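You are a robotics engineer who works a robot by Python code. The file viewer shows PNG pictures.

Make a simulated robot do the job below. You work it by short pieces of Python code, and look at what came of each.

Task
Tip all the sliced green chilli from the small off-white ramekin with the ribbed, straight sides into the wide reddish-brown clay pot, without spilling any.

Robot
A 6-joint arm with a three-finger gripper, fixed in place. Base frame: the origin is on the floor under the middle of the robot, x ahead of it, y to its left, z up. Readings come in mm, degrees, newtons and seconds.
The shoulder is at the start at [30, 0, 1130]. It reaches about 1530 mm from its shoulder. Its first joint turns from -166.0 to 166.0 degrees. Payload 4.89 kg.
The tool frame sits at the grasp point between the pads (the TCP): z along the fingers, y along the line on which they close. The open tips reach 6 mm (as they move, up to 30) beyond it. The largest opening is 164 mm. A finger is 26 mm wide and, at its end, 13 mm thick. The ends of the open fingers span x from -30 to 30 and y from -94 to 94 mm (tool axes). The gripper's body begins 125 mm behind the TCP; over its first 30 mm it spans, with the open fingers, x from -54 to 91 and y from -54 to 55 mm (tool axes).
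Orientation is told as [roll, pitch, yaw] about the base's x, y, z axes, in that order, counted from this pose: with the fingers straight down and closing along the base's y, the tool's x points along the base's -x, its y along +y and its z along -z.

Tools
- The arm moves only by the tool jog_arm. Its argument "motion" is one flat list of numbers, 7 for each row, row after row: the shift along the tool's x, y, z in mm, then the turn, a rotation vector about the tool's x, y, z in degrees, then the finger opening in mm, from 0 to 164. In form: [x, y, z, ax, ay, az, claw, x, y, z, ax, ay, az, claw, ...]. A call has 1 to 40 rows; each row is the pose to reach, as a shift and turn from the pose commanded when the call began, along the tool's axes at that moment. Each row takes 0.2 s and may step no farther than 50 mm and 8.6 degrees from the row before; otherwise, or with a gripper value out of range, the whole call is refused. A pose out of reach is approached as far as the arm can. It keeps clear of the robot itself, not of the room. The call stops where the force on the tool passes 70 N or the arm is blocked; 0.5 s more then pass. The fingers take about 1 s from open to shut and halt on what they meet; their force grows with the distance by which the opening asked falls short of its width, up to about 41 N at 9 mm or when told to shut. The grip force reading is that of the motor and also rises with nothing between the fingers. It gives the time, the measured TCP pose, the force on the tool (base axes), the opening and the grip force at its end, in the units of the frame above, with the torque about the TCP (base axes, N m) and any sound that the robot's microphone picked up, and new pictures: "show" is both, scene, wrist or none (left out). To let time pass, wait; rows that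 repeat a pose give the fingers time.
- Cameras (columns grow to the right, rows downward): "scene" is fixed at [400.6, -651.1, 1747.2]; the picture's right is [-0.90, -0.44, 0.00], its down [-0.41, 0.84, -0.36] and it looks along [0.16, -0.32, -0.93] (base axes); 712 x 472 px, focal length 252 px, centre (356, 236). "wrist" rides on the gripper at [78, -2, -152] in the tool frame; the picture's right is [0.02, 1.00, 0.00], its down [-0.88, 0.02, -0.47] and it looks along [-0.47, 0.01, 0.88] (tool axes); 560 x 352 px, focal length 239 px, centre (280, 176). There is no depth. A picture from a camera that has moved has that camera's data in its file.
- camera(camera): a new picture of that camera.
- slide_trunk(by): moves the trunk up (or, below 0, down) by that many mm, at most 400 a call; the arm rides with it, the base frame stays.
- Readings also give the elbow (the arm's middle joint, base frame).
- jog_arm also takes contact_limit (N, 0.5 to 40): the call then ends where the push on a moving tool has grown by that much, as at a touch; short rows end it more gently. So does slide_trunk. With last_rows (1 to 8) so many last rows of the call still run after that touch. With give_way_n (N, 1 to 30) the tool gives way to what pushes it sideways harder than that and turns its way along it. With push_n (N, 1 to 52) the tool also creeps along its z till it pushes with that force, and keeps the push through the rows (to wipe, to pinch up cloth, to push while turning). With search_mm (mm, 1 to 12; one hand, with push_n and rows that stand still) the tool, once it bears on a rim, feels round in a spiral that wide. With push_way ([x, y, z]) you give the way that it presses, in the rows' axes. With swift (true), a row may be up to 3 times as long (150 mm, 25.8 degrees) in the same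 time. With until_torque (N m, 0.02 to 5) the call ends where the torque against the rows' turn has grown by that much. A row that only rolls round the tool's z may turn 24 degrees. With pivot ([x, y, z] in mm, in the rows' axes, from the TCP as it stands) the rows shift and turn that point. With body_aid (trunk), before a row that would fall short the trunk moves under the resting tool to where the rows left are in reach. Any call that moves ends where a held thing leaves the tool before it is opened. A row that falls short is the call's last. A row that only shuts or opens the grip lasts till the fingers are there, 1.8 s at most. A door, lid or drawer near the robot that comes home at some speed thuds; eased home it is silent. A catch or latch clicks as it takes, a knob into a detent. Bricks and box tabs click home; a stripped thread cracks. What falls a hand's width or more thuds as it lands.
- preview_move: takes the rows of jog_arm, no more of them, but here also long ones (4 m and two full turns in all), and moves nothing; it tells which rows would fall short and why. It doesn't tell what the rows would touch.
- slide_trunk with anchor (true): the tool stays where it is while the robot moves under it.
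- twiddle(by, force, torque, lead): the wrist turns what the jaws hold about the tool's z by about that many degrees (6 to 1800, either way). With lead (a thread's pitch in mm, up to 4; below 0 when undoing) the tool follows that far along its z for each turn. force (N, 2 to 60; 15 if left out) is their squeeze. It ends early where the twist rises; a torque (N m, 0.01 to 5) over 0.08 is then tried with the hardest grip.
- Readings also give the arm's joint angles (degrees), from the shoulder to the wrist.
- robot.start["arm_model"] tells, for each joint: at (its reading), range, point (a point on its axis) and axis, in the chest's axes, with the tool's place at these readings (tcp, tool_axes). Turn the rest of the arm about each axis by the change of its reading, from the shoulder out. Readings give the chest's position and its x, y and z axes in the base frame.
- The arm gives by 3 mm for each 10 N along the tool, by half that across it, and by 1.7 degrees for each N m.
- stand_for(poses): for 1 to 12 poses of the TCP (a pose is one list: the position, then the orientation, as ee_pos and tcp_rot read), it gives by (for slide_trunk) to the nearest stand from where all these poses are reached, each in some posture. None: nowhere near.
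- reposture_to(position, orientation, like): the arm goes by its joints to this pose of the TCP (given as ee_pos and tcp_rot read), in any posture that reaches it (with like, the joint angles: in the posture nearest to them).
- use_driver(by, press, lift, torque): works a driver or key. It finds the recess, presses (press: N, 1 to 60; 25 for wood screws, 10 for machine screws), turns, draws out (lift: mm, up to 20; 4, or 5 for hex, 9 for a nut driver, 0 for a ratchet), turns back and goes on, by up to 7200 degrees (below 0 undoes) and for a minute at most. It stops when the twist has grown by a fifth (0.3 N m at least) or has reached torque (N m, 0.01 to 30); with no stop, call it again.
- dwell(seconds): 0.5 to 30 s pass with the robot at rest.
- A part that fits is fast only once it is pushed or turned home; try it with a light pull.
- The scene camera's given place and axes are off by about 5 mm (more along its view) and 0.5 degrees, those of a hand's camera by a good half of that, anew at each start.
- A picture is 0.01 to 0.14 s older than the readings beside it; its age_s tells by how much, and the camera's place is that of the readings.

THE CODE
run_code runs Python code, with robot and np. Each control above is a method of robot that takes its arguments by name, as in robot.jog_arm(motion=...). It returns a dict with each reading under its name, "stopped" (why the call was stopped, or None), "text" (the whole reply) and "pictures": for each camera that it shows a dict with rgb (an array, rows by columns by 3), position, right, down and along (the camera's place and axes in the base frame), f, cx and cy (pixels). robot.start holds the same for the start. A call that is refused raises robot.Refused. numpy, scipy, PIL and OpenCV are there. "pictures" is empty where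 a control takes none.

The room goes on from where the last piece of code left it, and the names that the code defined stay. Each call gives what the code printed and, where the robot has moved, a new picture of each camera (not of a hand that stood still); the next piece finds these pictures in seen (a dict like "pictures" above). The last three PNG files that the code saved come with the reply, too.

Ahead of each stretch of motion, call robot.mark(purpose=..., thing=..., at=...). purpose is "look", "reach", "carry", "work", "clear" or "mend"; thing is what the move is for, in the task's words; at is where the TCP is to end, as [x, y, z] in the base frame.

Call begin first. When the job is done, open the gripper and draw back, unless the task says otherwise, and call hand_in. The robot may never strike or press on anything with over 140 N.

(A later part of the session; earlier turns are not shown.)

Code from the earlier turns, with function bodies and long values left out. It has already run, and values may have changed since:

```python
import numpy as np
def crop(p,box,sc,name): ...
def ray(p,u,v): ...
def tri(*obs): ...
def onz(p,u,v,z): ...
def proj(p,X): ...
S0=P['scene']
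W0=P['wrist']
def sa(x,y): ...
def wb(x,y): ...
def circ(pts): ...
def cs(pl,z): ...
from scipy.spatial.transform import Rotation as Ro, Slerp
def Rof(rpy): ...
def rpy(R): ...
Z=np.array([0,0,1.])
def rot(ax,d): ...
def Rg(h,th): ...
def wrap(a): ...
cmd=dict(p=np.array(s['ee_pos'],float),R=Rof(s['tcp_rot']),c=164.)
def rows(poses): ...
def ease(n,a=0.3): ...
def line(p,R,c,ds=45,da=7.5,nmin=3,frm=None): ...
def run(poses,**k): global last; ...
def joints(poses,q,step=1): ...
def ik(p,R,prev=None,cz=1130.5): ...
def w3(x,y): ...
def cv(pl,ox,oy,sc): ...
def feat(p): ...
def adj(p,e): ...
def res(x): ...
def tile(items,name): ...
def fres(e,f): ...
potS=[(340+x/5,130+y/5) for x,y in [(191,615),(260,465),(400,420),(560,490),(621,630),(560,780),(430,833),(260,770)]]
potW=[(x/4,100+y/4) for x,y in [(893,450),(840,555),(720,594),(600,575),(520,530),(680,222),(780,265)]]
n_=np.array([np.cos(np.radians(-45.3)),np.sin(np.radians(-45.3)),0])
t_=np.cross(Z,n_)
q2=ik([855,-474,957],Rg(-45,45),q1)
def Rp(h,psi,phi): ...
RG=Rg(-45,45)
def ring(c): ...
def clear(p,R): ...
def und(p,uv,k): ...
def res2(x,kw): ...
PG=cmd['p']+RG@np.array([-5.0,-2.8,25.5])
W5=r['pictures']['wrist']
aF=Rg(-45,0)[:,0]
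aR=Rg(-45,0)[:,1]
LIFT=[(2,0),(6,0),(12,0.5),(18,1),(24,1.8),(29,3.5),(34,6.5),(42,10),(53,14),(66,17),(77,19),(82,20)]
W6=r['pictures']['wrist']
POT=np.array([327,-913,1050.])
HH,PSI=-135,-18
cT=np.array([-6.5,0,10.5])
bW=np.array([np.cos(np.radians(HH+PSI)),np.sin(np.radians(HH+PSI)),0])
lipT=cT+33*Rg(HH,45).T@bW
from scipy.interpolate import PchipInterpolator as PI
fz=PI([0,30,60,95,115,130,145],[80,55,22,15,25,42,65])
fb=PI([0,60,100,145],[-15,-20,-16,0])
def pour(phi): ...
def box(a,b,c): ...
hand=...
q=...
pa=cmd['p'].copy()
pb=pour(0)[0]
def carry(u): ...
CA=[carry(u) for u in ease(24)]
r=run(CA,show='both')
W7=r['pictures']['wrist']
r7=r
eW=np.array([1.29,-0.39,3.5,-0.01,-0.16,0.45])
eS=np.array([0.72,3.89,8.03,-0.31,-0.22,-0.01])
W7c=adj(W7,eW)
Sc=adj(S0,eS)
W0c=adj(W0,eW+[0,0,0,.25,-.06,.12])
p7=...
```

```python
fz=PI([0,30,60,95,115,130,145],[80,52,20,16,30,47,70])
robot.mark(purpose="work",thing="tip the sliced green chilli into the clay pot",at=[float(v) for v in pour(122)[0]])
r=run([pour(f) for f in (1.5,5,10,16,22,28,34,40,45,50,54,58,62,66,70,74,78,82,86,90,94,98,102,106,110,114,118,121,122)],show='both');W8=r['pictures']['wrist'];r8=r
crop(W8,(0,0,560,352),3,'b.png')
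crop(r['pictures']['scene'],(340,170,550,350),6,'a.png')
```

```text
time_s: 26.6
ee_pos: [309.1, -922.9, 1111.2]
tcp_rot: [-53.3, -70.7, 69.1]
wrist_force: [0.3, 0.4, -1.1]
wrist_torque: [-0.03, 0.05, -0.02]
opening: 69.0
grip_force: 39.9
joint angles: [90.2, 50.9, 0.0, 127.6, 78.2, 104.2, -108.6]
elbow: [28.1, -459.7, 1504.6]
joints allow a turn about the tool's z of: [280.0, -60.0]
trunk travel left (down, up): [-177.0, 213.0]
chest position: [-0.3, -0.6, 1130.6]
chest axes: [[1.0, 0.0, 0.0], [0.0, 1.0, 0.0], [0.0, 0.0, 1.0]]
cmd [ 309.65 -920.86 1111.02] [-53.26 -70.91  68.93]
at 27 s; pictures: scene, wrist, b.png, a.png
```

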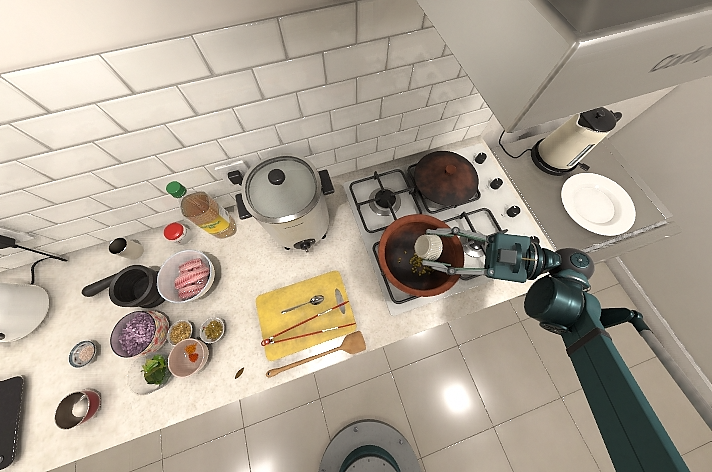

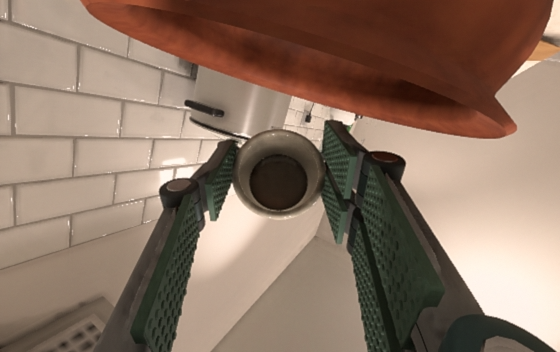

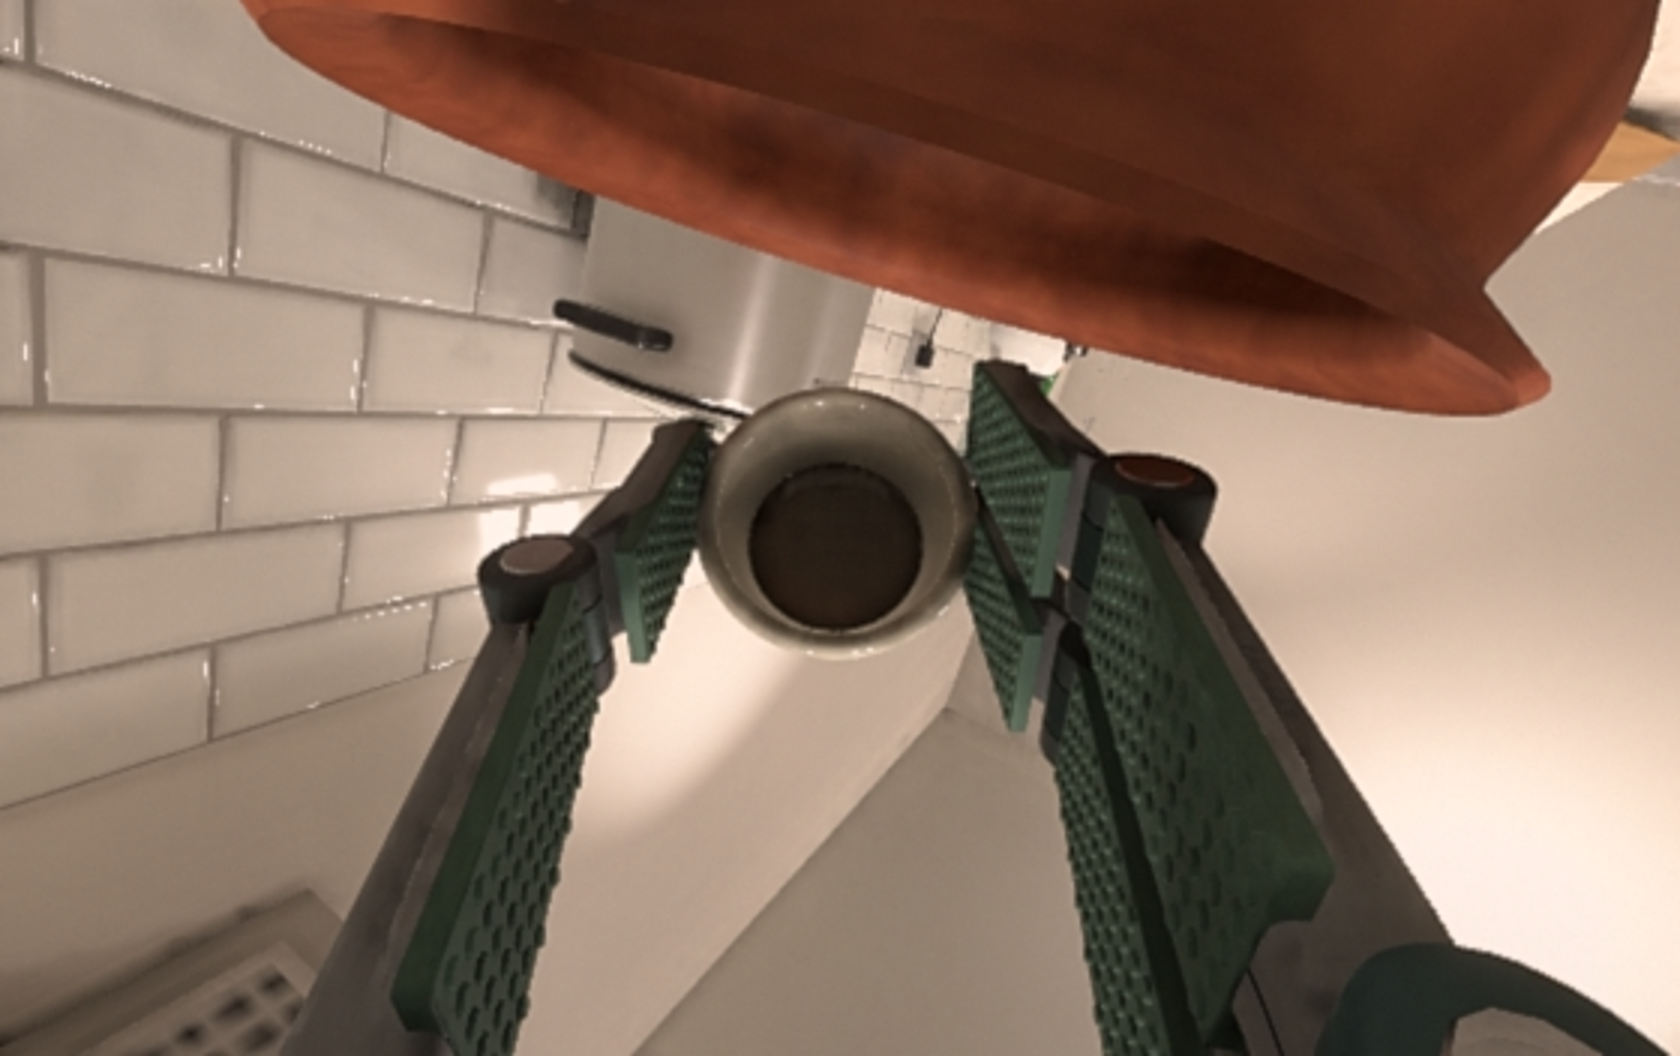

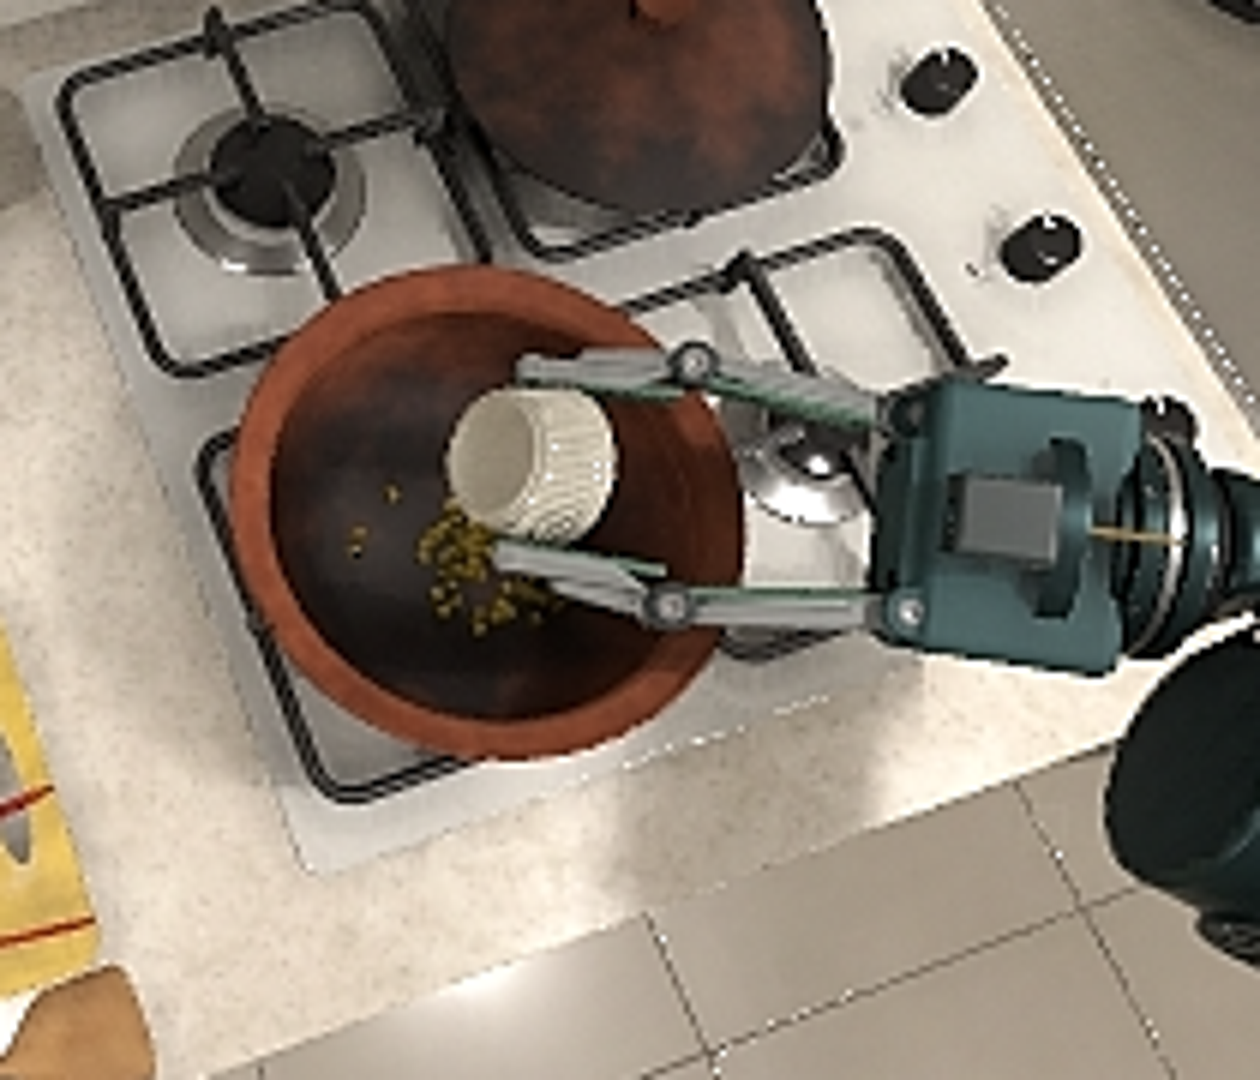

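```python
g=dict(rgb=(255*(W8['rgb']/255.)**0.5).astype(np.uint8))
tile([(g,(220,115,345,230),7),(W7,(220,115,345,230),7)],'a.png')
```

```text
at 27 s; pictures: a.png
```

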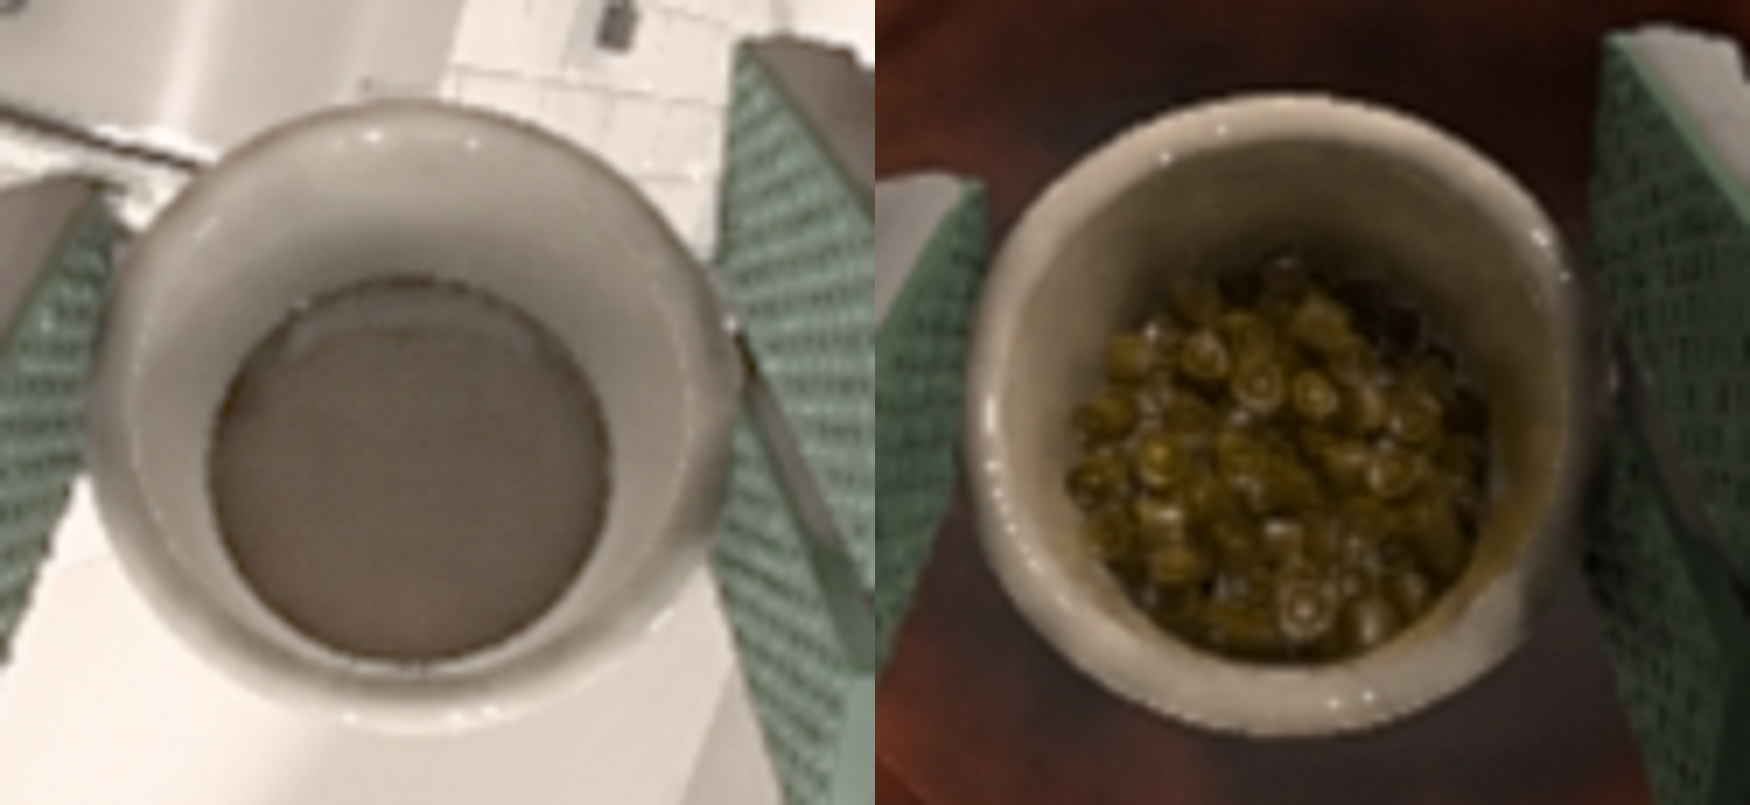

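```python
ph=np.r_[122*(1-ease(22,0.25)),np.zeros(18)];uu=np.r_[np.ones(16),1-ease(24)]
BK=[]
for f,u in zip(ph,uu):
    p,R,_=pour(f);p[2]=max(p[2],1111+(122-f)*0.1)
    BK.append((p+carry(u)[0]-pb,rot(Z,90*(1-u))@R,57))
print(max(np.degrees(Ro.from_matrix(a[1].T@b[1]).magnitude()) for a,b in zip(BK,BK[1:])),BK[-1][0])
robot.mark(purpose="carry",thing="empty ramekin, back to its place",at=[float(v) for v in PG])
r=run(BK,show='both');W9=r['pictures']['wrist'];r9=r
tile([(W6,(190,80,370,280),5),(W9,(190,80,370,280),5)],'b.png')
crop(r['pictures']['scene'],(340,170,550,350),6,'a.png')
```

```text
7.393939393939417 [ 842.98 -459.29 1036.6 ]
time_s: 34.9
ee_pos: [843.2, -457.7, 1035.9]
tcp_rot: [0.0, 45.0, 134.8]
wrist_force: [0.1, -1.2, -1.7]
wrist_torque: [0.03, -0.03, 0.0]
opening: 69.0
grip_force: 39.4
joint angles: [25.0, 27.3, 0.0, 138.7, -19.0, 48.3, -152.7]
elbow: [277.0, -113.9, 1658.1]
joints allow a turn about the tool's z of: [320.0, -20.0]
trunk travel left (down, up): [-177.0, 213.0]
chest position: [-0.4, -0.6, 1130.5]
chest axes: [[1.0, 0.0, 0.0001], [0.0, 1.0, 0.0], [-0.0001, 0.0, 1.0]]
cmd [ 842.98 -459.29 1036.6 ] [  0.  45. 135.]
at 35 s; pictures: scene, wrist, b.png, a.png
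```

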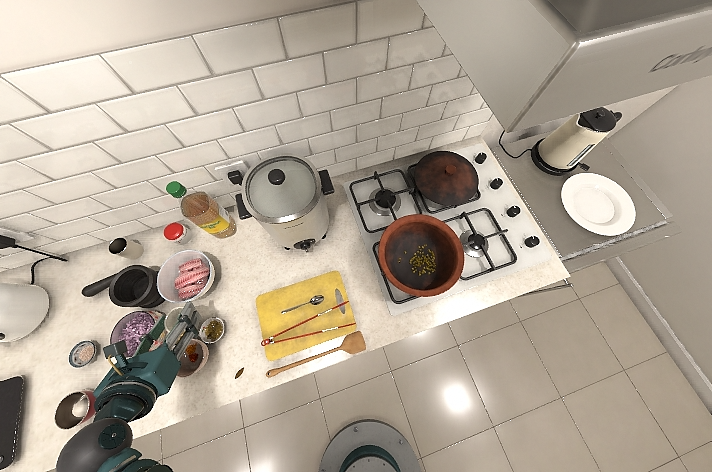

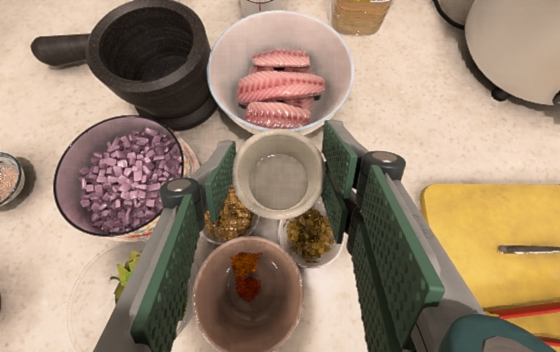

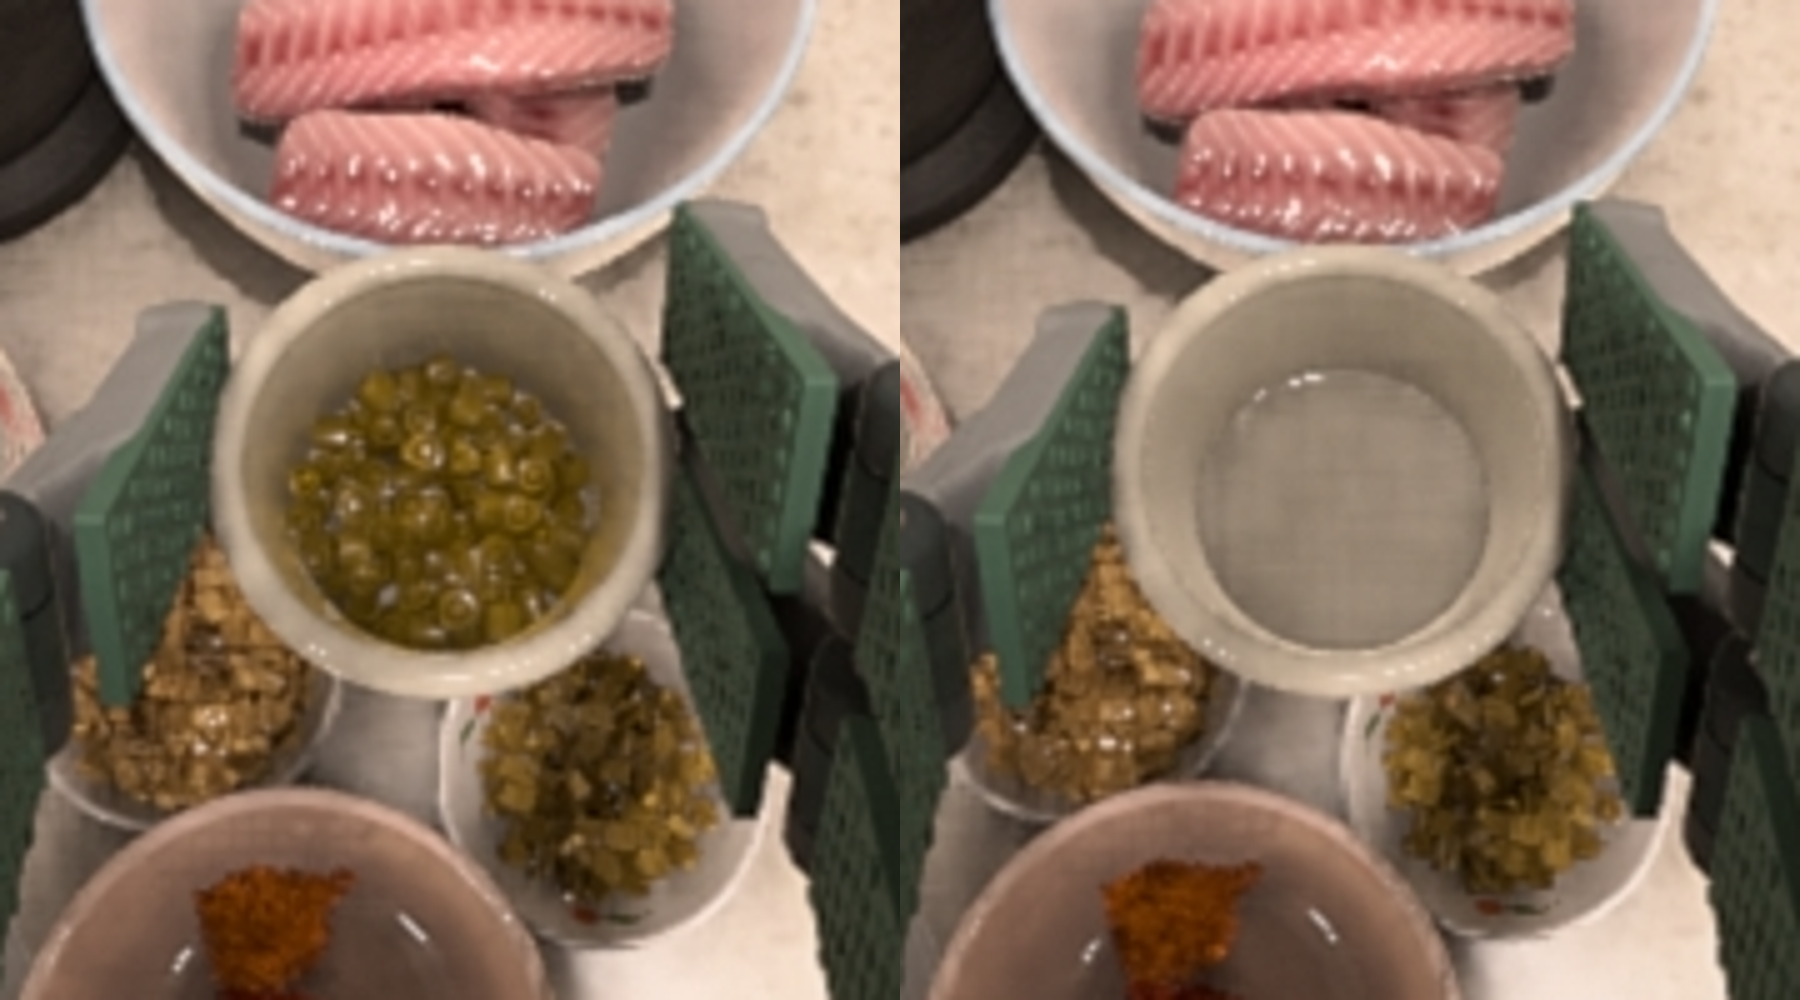

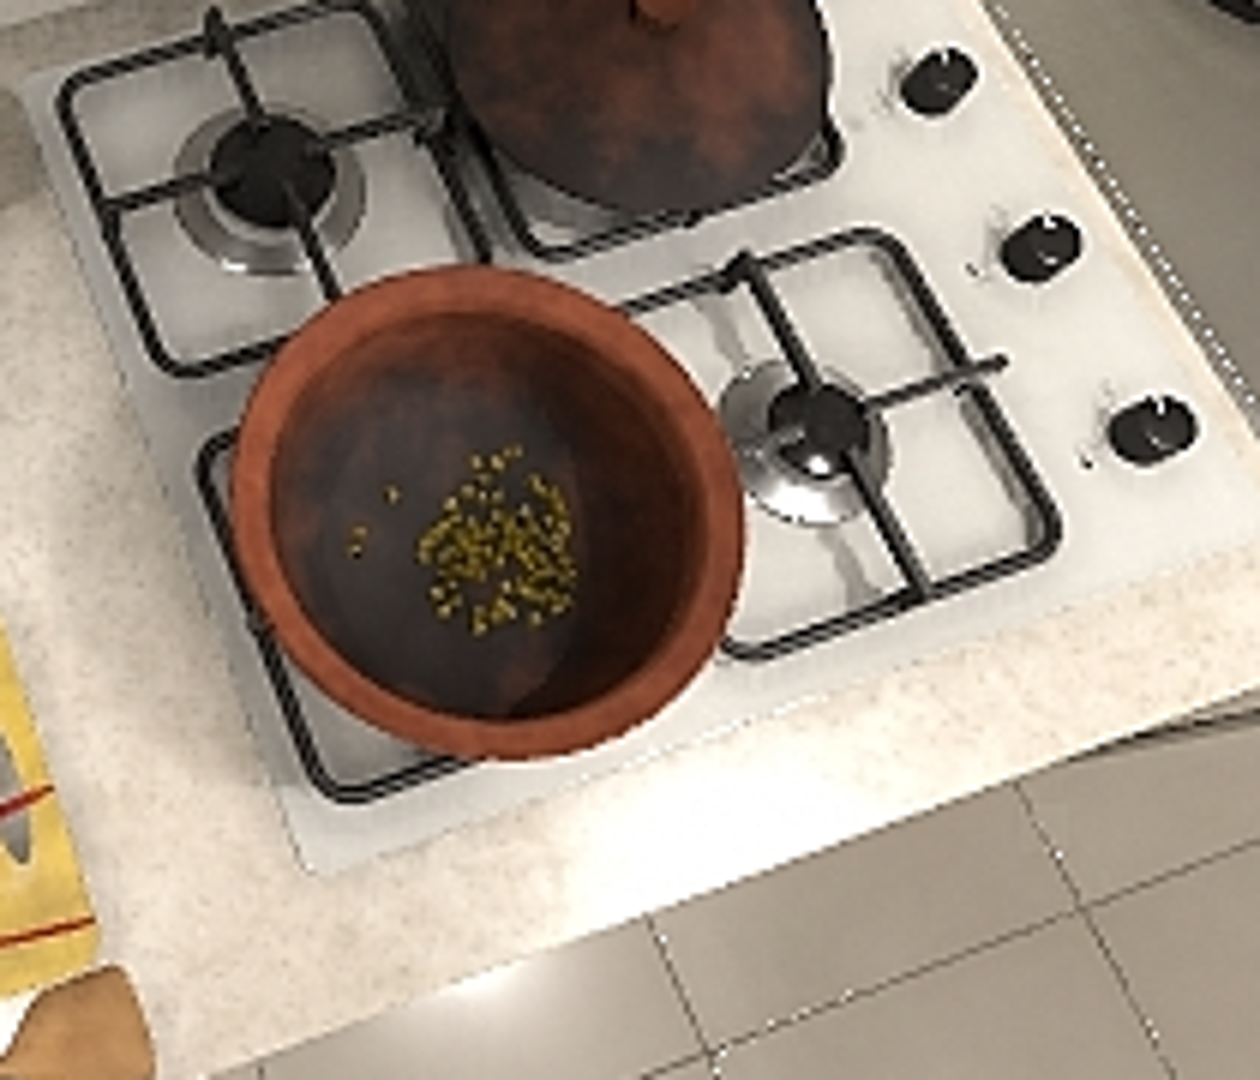

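```python
DN=[(77,19),(66,17),(53,14),(42,9),(34,5),(29,2.2),(24,0.6),(18,-0.3),(12,-1),(6,-1.3),(2,-1.3),(0.5,-1.3),(-1,-1.3)]
r=run([(PG+Z*h-aF*b+aR*2.0,RG,57) for h,b in DN],show='both',contact_limit=3);W10=r['pictures']['wrist']
tile([(W5,(170,80,380,320),4),(W10,(170,80,380,320),4)],'b.png')
```

```text
time_s: 39.4
ee_pos: [857.3, -474.2, 955.5]
tcp_rot: [0.0, 44.9, 135.0]
wrist_force: [0.5, -0.6, 0.2]
wrist_torque: [0.04, 0.0, -0.01]
opening: 69.0
grip_force: 38.9
joint angles: [25.6, 35.1, 0.0, 145.3, -18.4, 48.1, -153.6]
elbow: [339.5, -149.5, 1618.7]
joints allow a turn about the tool's z of: [320.0, -20.0]
trunk travel left (down, up): [-177.0, 213.0]
chest position: [-0.3, -0.6, 1130.5]
chest axes: [[1.0, 0.0, 0.0], [0.0, 1.0, 0.0], [0.0, 0.0, 1.0]]
stopped in row 13: the force on the tool changed by as much as was asked; the commanded pose now lies on the row's line, as far along as the tool got
cmd [ 857.3 -474.2  955.5] [  0.   44.9 135. ]
at 39 s; pictures: scene, wrist, b.png
```

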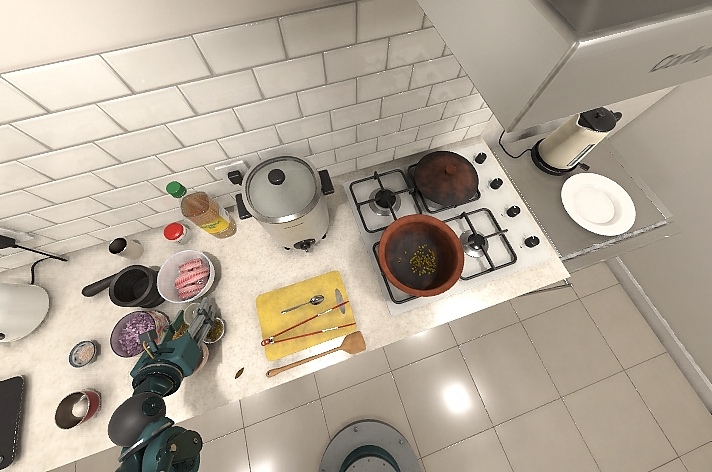

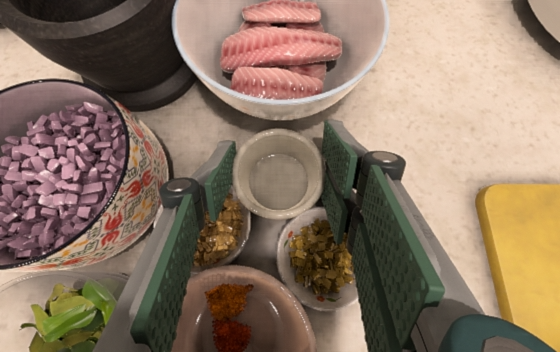

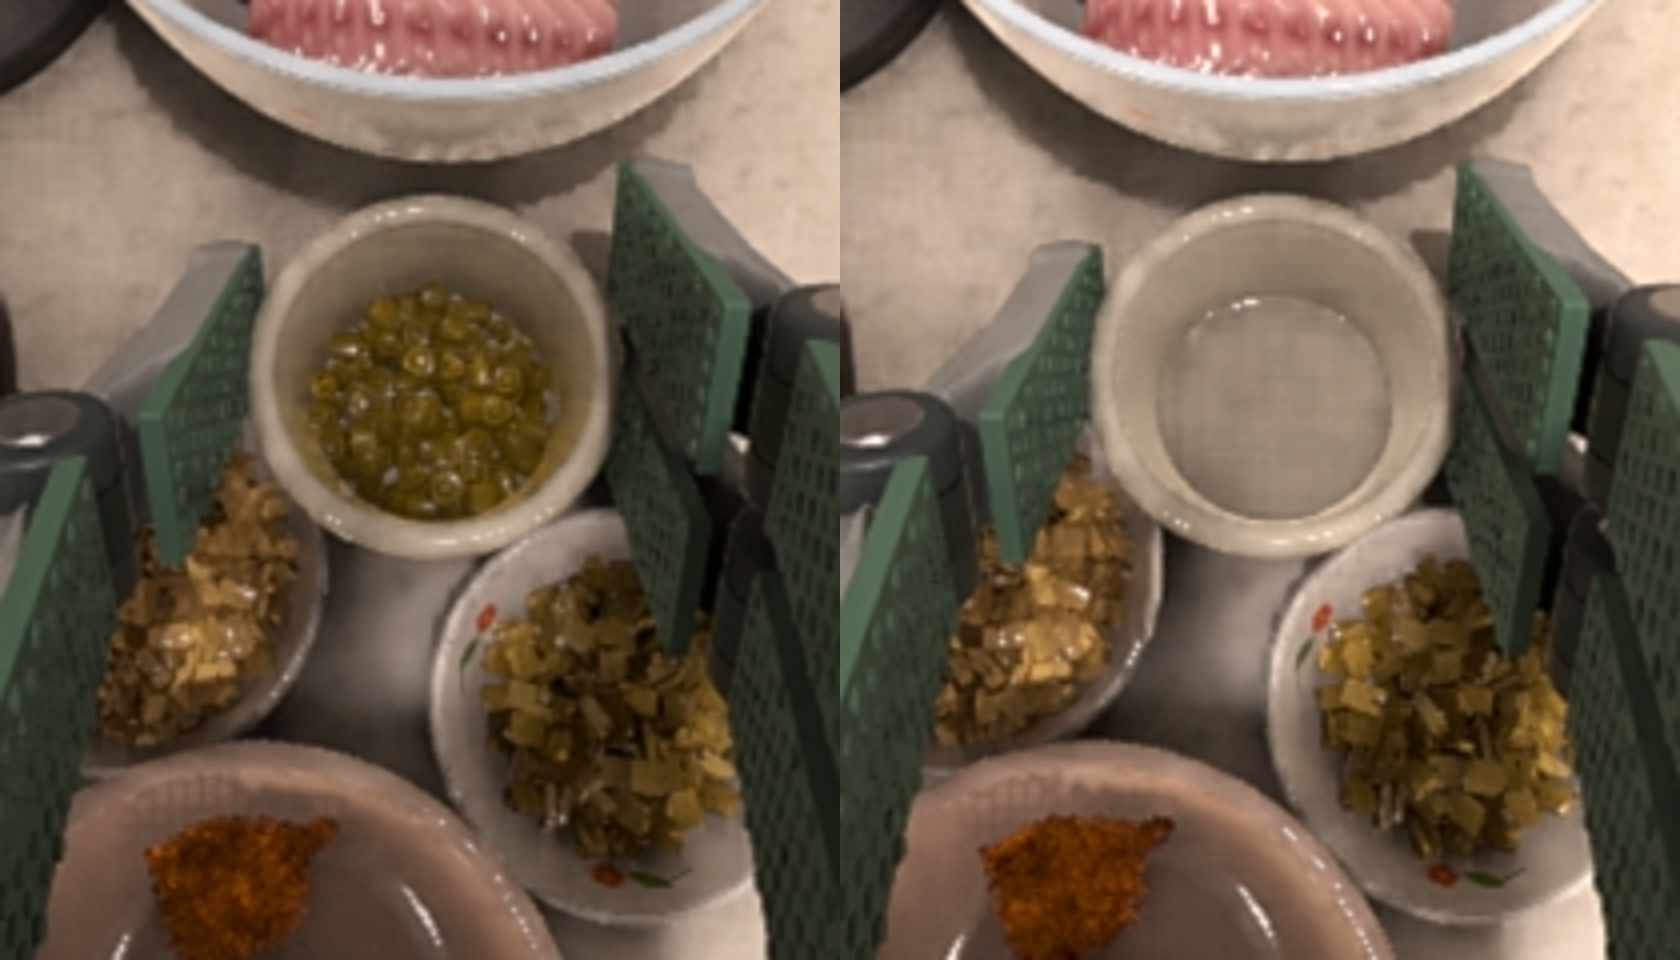

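```python
p,R=cmd['p'].copy(),cmd['R'].copy()
end=p-R[:,2]*170+Z*70
robot.mark(purpose="clear",thing="empty ramekin",at=[float(v) for v in end])
r=run([(p,R,84)])
r=run([(p-R[:,2]*b+Z*h,R,c) for b,h,c in[(4,1,84),(13,4,84),(28,9,84),(50,18,84),(78,30,92),(108,43,110),(135,55,130),(155,64,150),(166,68,164),(170,70,164)]],show='both')
SE=r['pictures']['scene']
tile([(S0,(100,230,260,400),5),(SE,(100,230,260,400),5)],'a.png')
tile([(S0,(240,140,560,390),3),(SE,(240,140,560,390),3)],'b.png')
crop(r['pictures']['wrist'],(140,40,420,300),4,'c.png')
```

```text
time_s: 40.1
ee_pos: [857.2, -474.3, 955.5]
tcp_rot: [0.0, 44.9, 135.0]
wrist_force: [0.0, -0.9, 0.2]
mean force: [0.11, 0.13, -0.03]
wrist_torque: [-0.01, 0.0, 0.01]
opening: 83.8
grip_force: 0.1
joint angles: [25.6, 35.1, 0.0, 145.3, -18.4, 48.1, -153.6]
elbow: [339.5, -149.5, 1618.7]
joints allow a turn about the tool's z of: [320.0, -20.0]
trunk travel left (down, up): [-177.0, 213.0]
chest position: [-0.3, -0.6, 1130.5]
chest axes: [[1.0, 0.0, 0.0], [0.0, 1.0, 0.0], [0.0, 0.0, 1.0]]
cmd [ 857.3 -474.2  955.5] [  0.   44.9 135. ]
time_s: 42.6
ee_pos: [773.5, -391.8, 1144.6]
tcp_rot: [-0.2, 44.9, 134.7]
wrist_force: [-0.4, 0.1, -0.2]
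wrist_torque: [0.0, 0.02, -0.02]
opening: 163.5
grip_force: 0.0
joint angles: [22.2, 12.3, 0.0, 130.4, -21.2, 49.3, -149.1]
elbow: [147.4, -48.2, 1708.4]
joints allow a turn about the tool's z of: [320.0, -20.0]
trunk travel left (down, up): [-177.0, 213.0]
chest position: [-0.2, -0.6, 1130.5]
chest axes: [[1.0, 0.0, -0.0001], [0.0, 1.0, 0.0], [0.0001, 0.0, 1.0]]
cmd [ 772.45 -389.35 1145.92] [  0.   44.9 135. ]
at 43 s; pictures: scene, wrist, a.png, b.png, c.png
```

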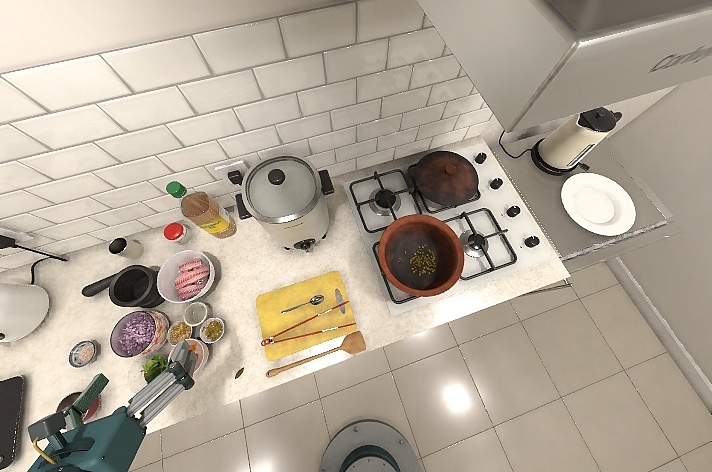

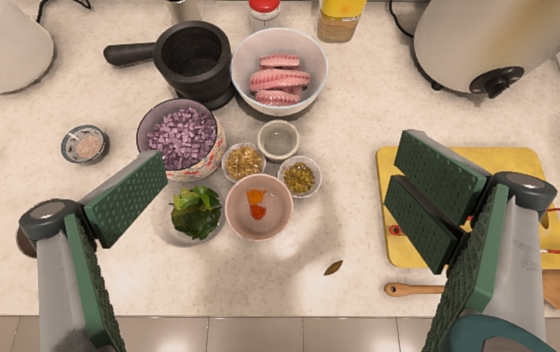

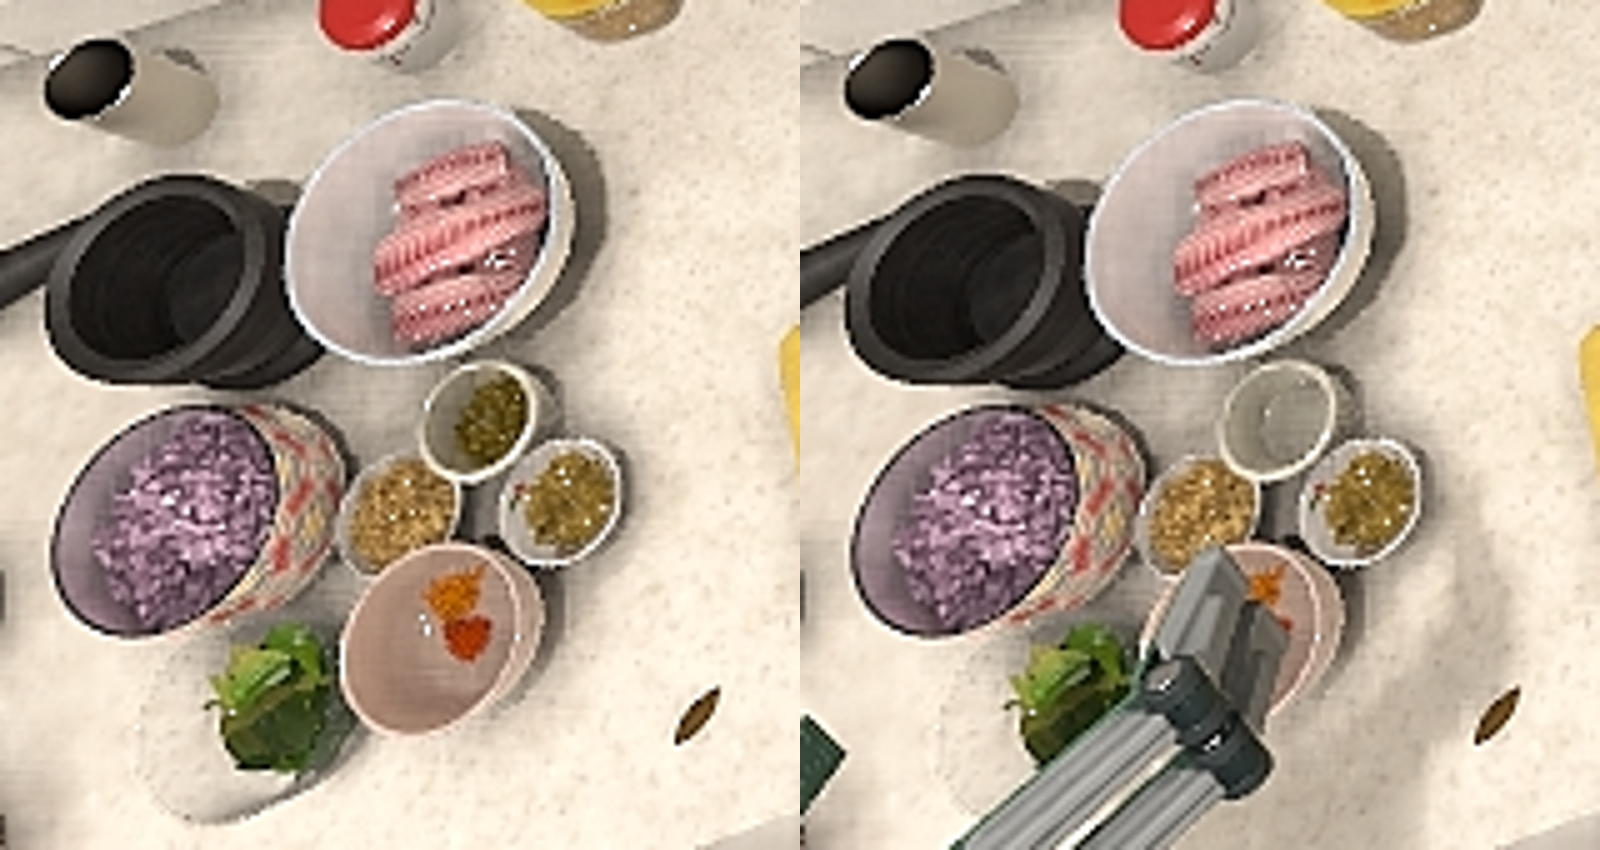

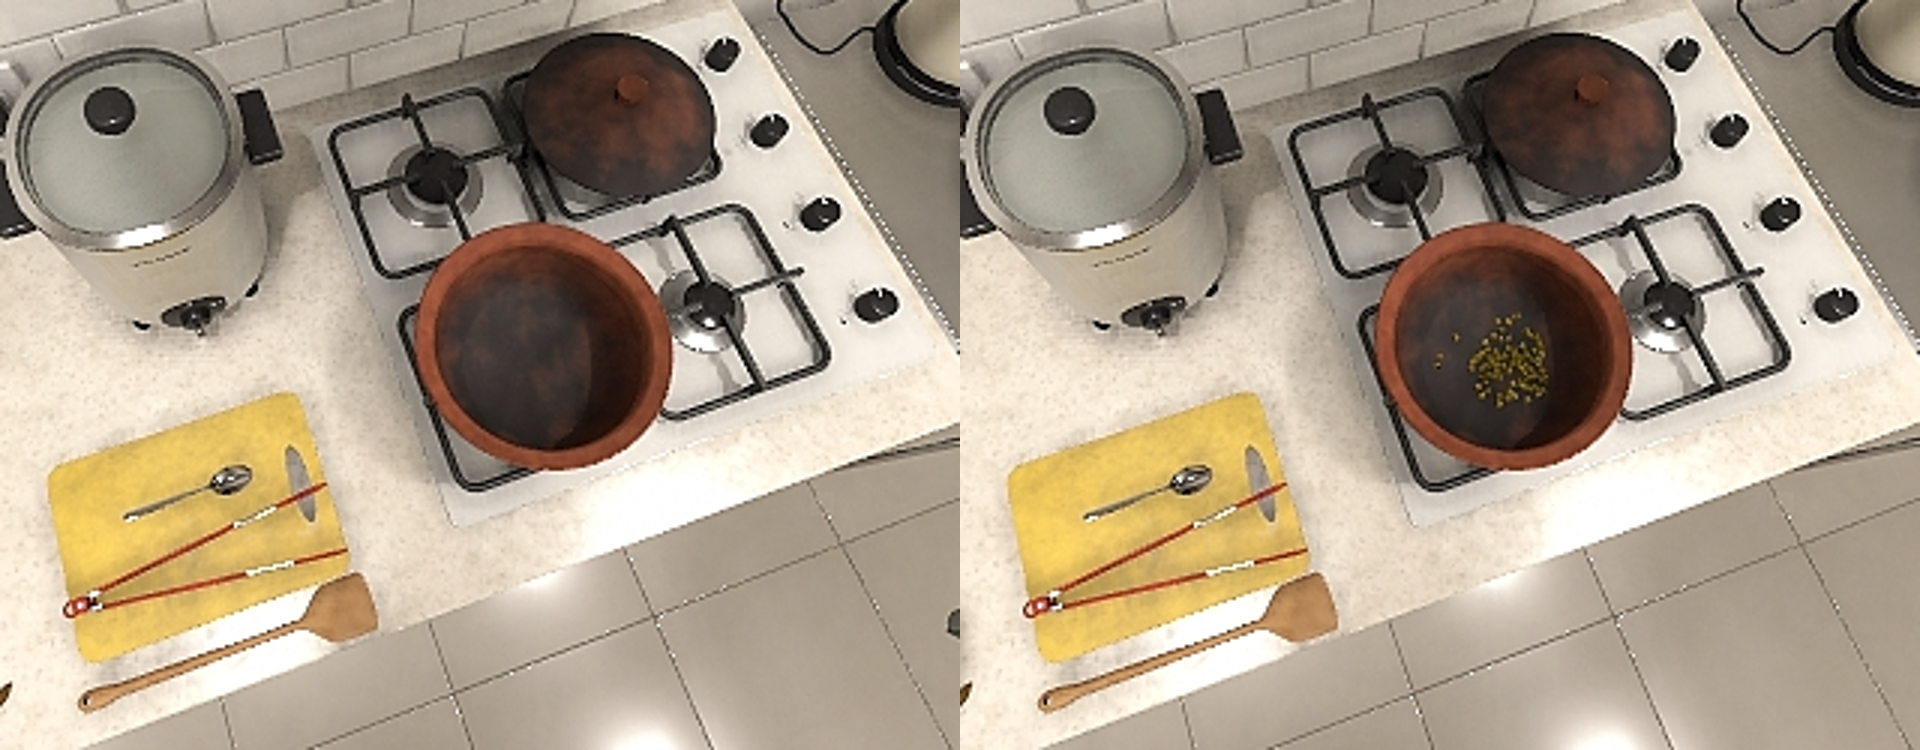

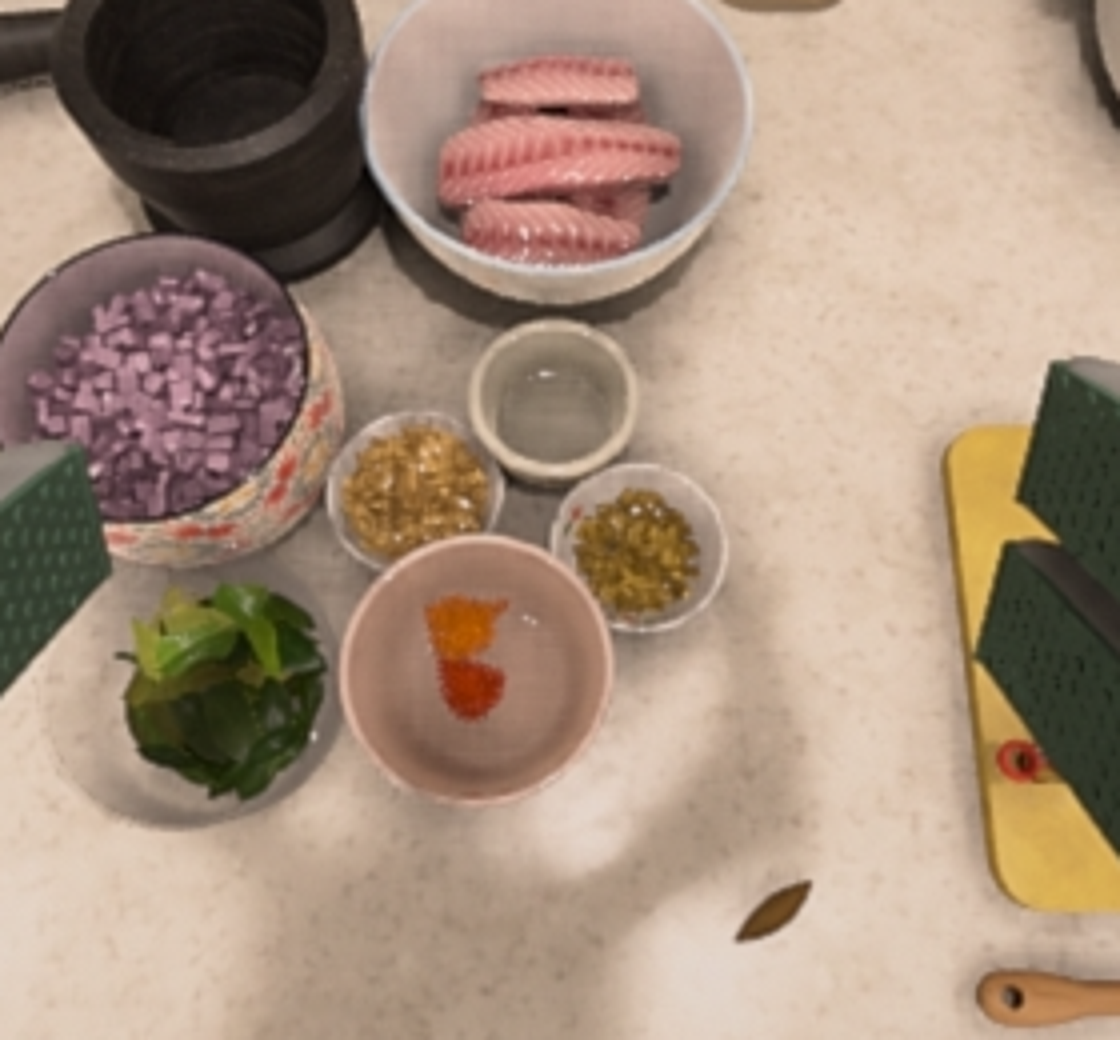

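Request:
hand_in()

```text
Handed in.
```

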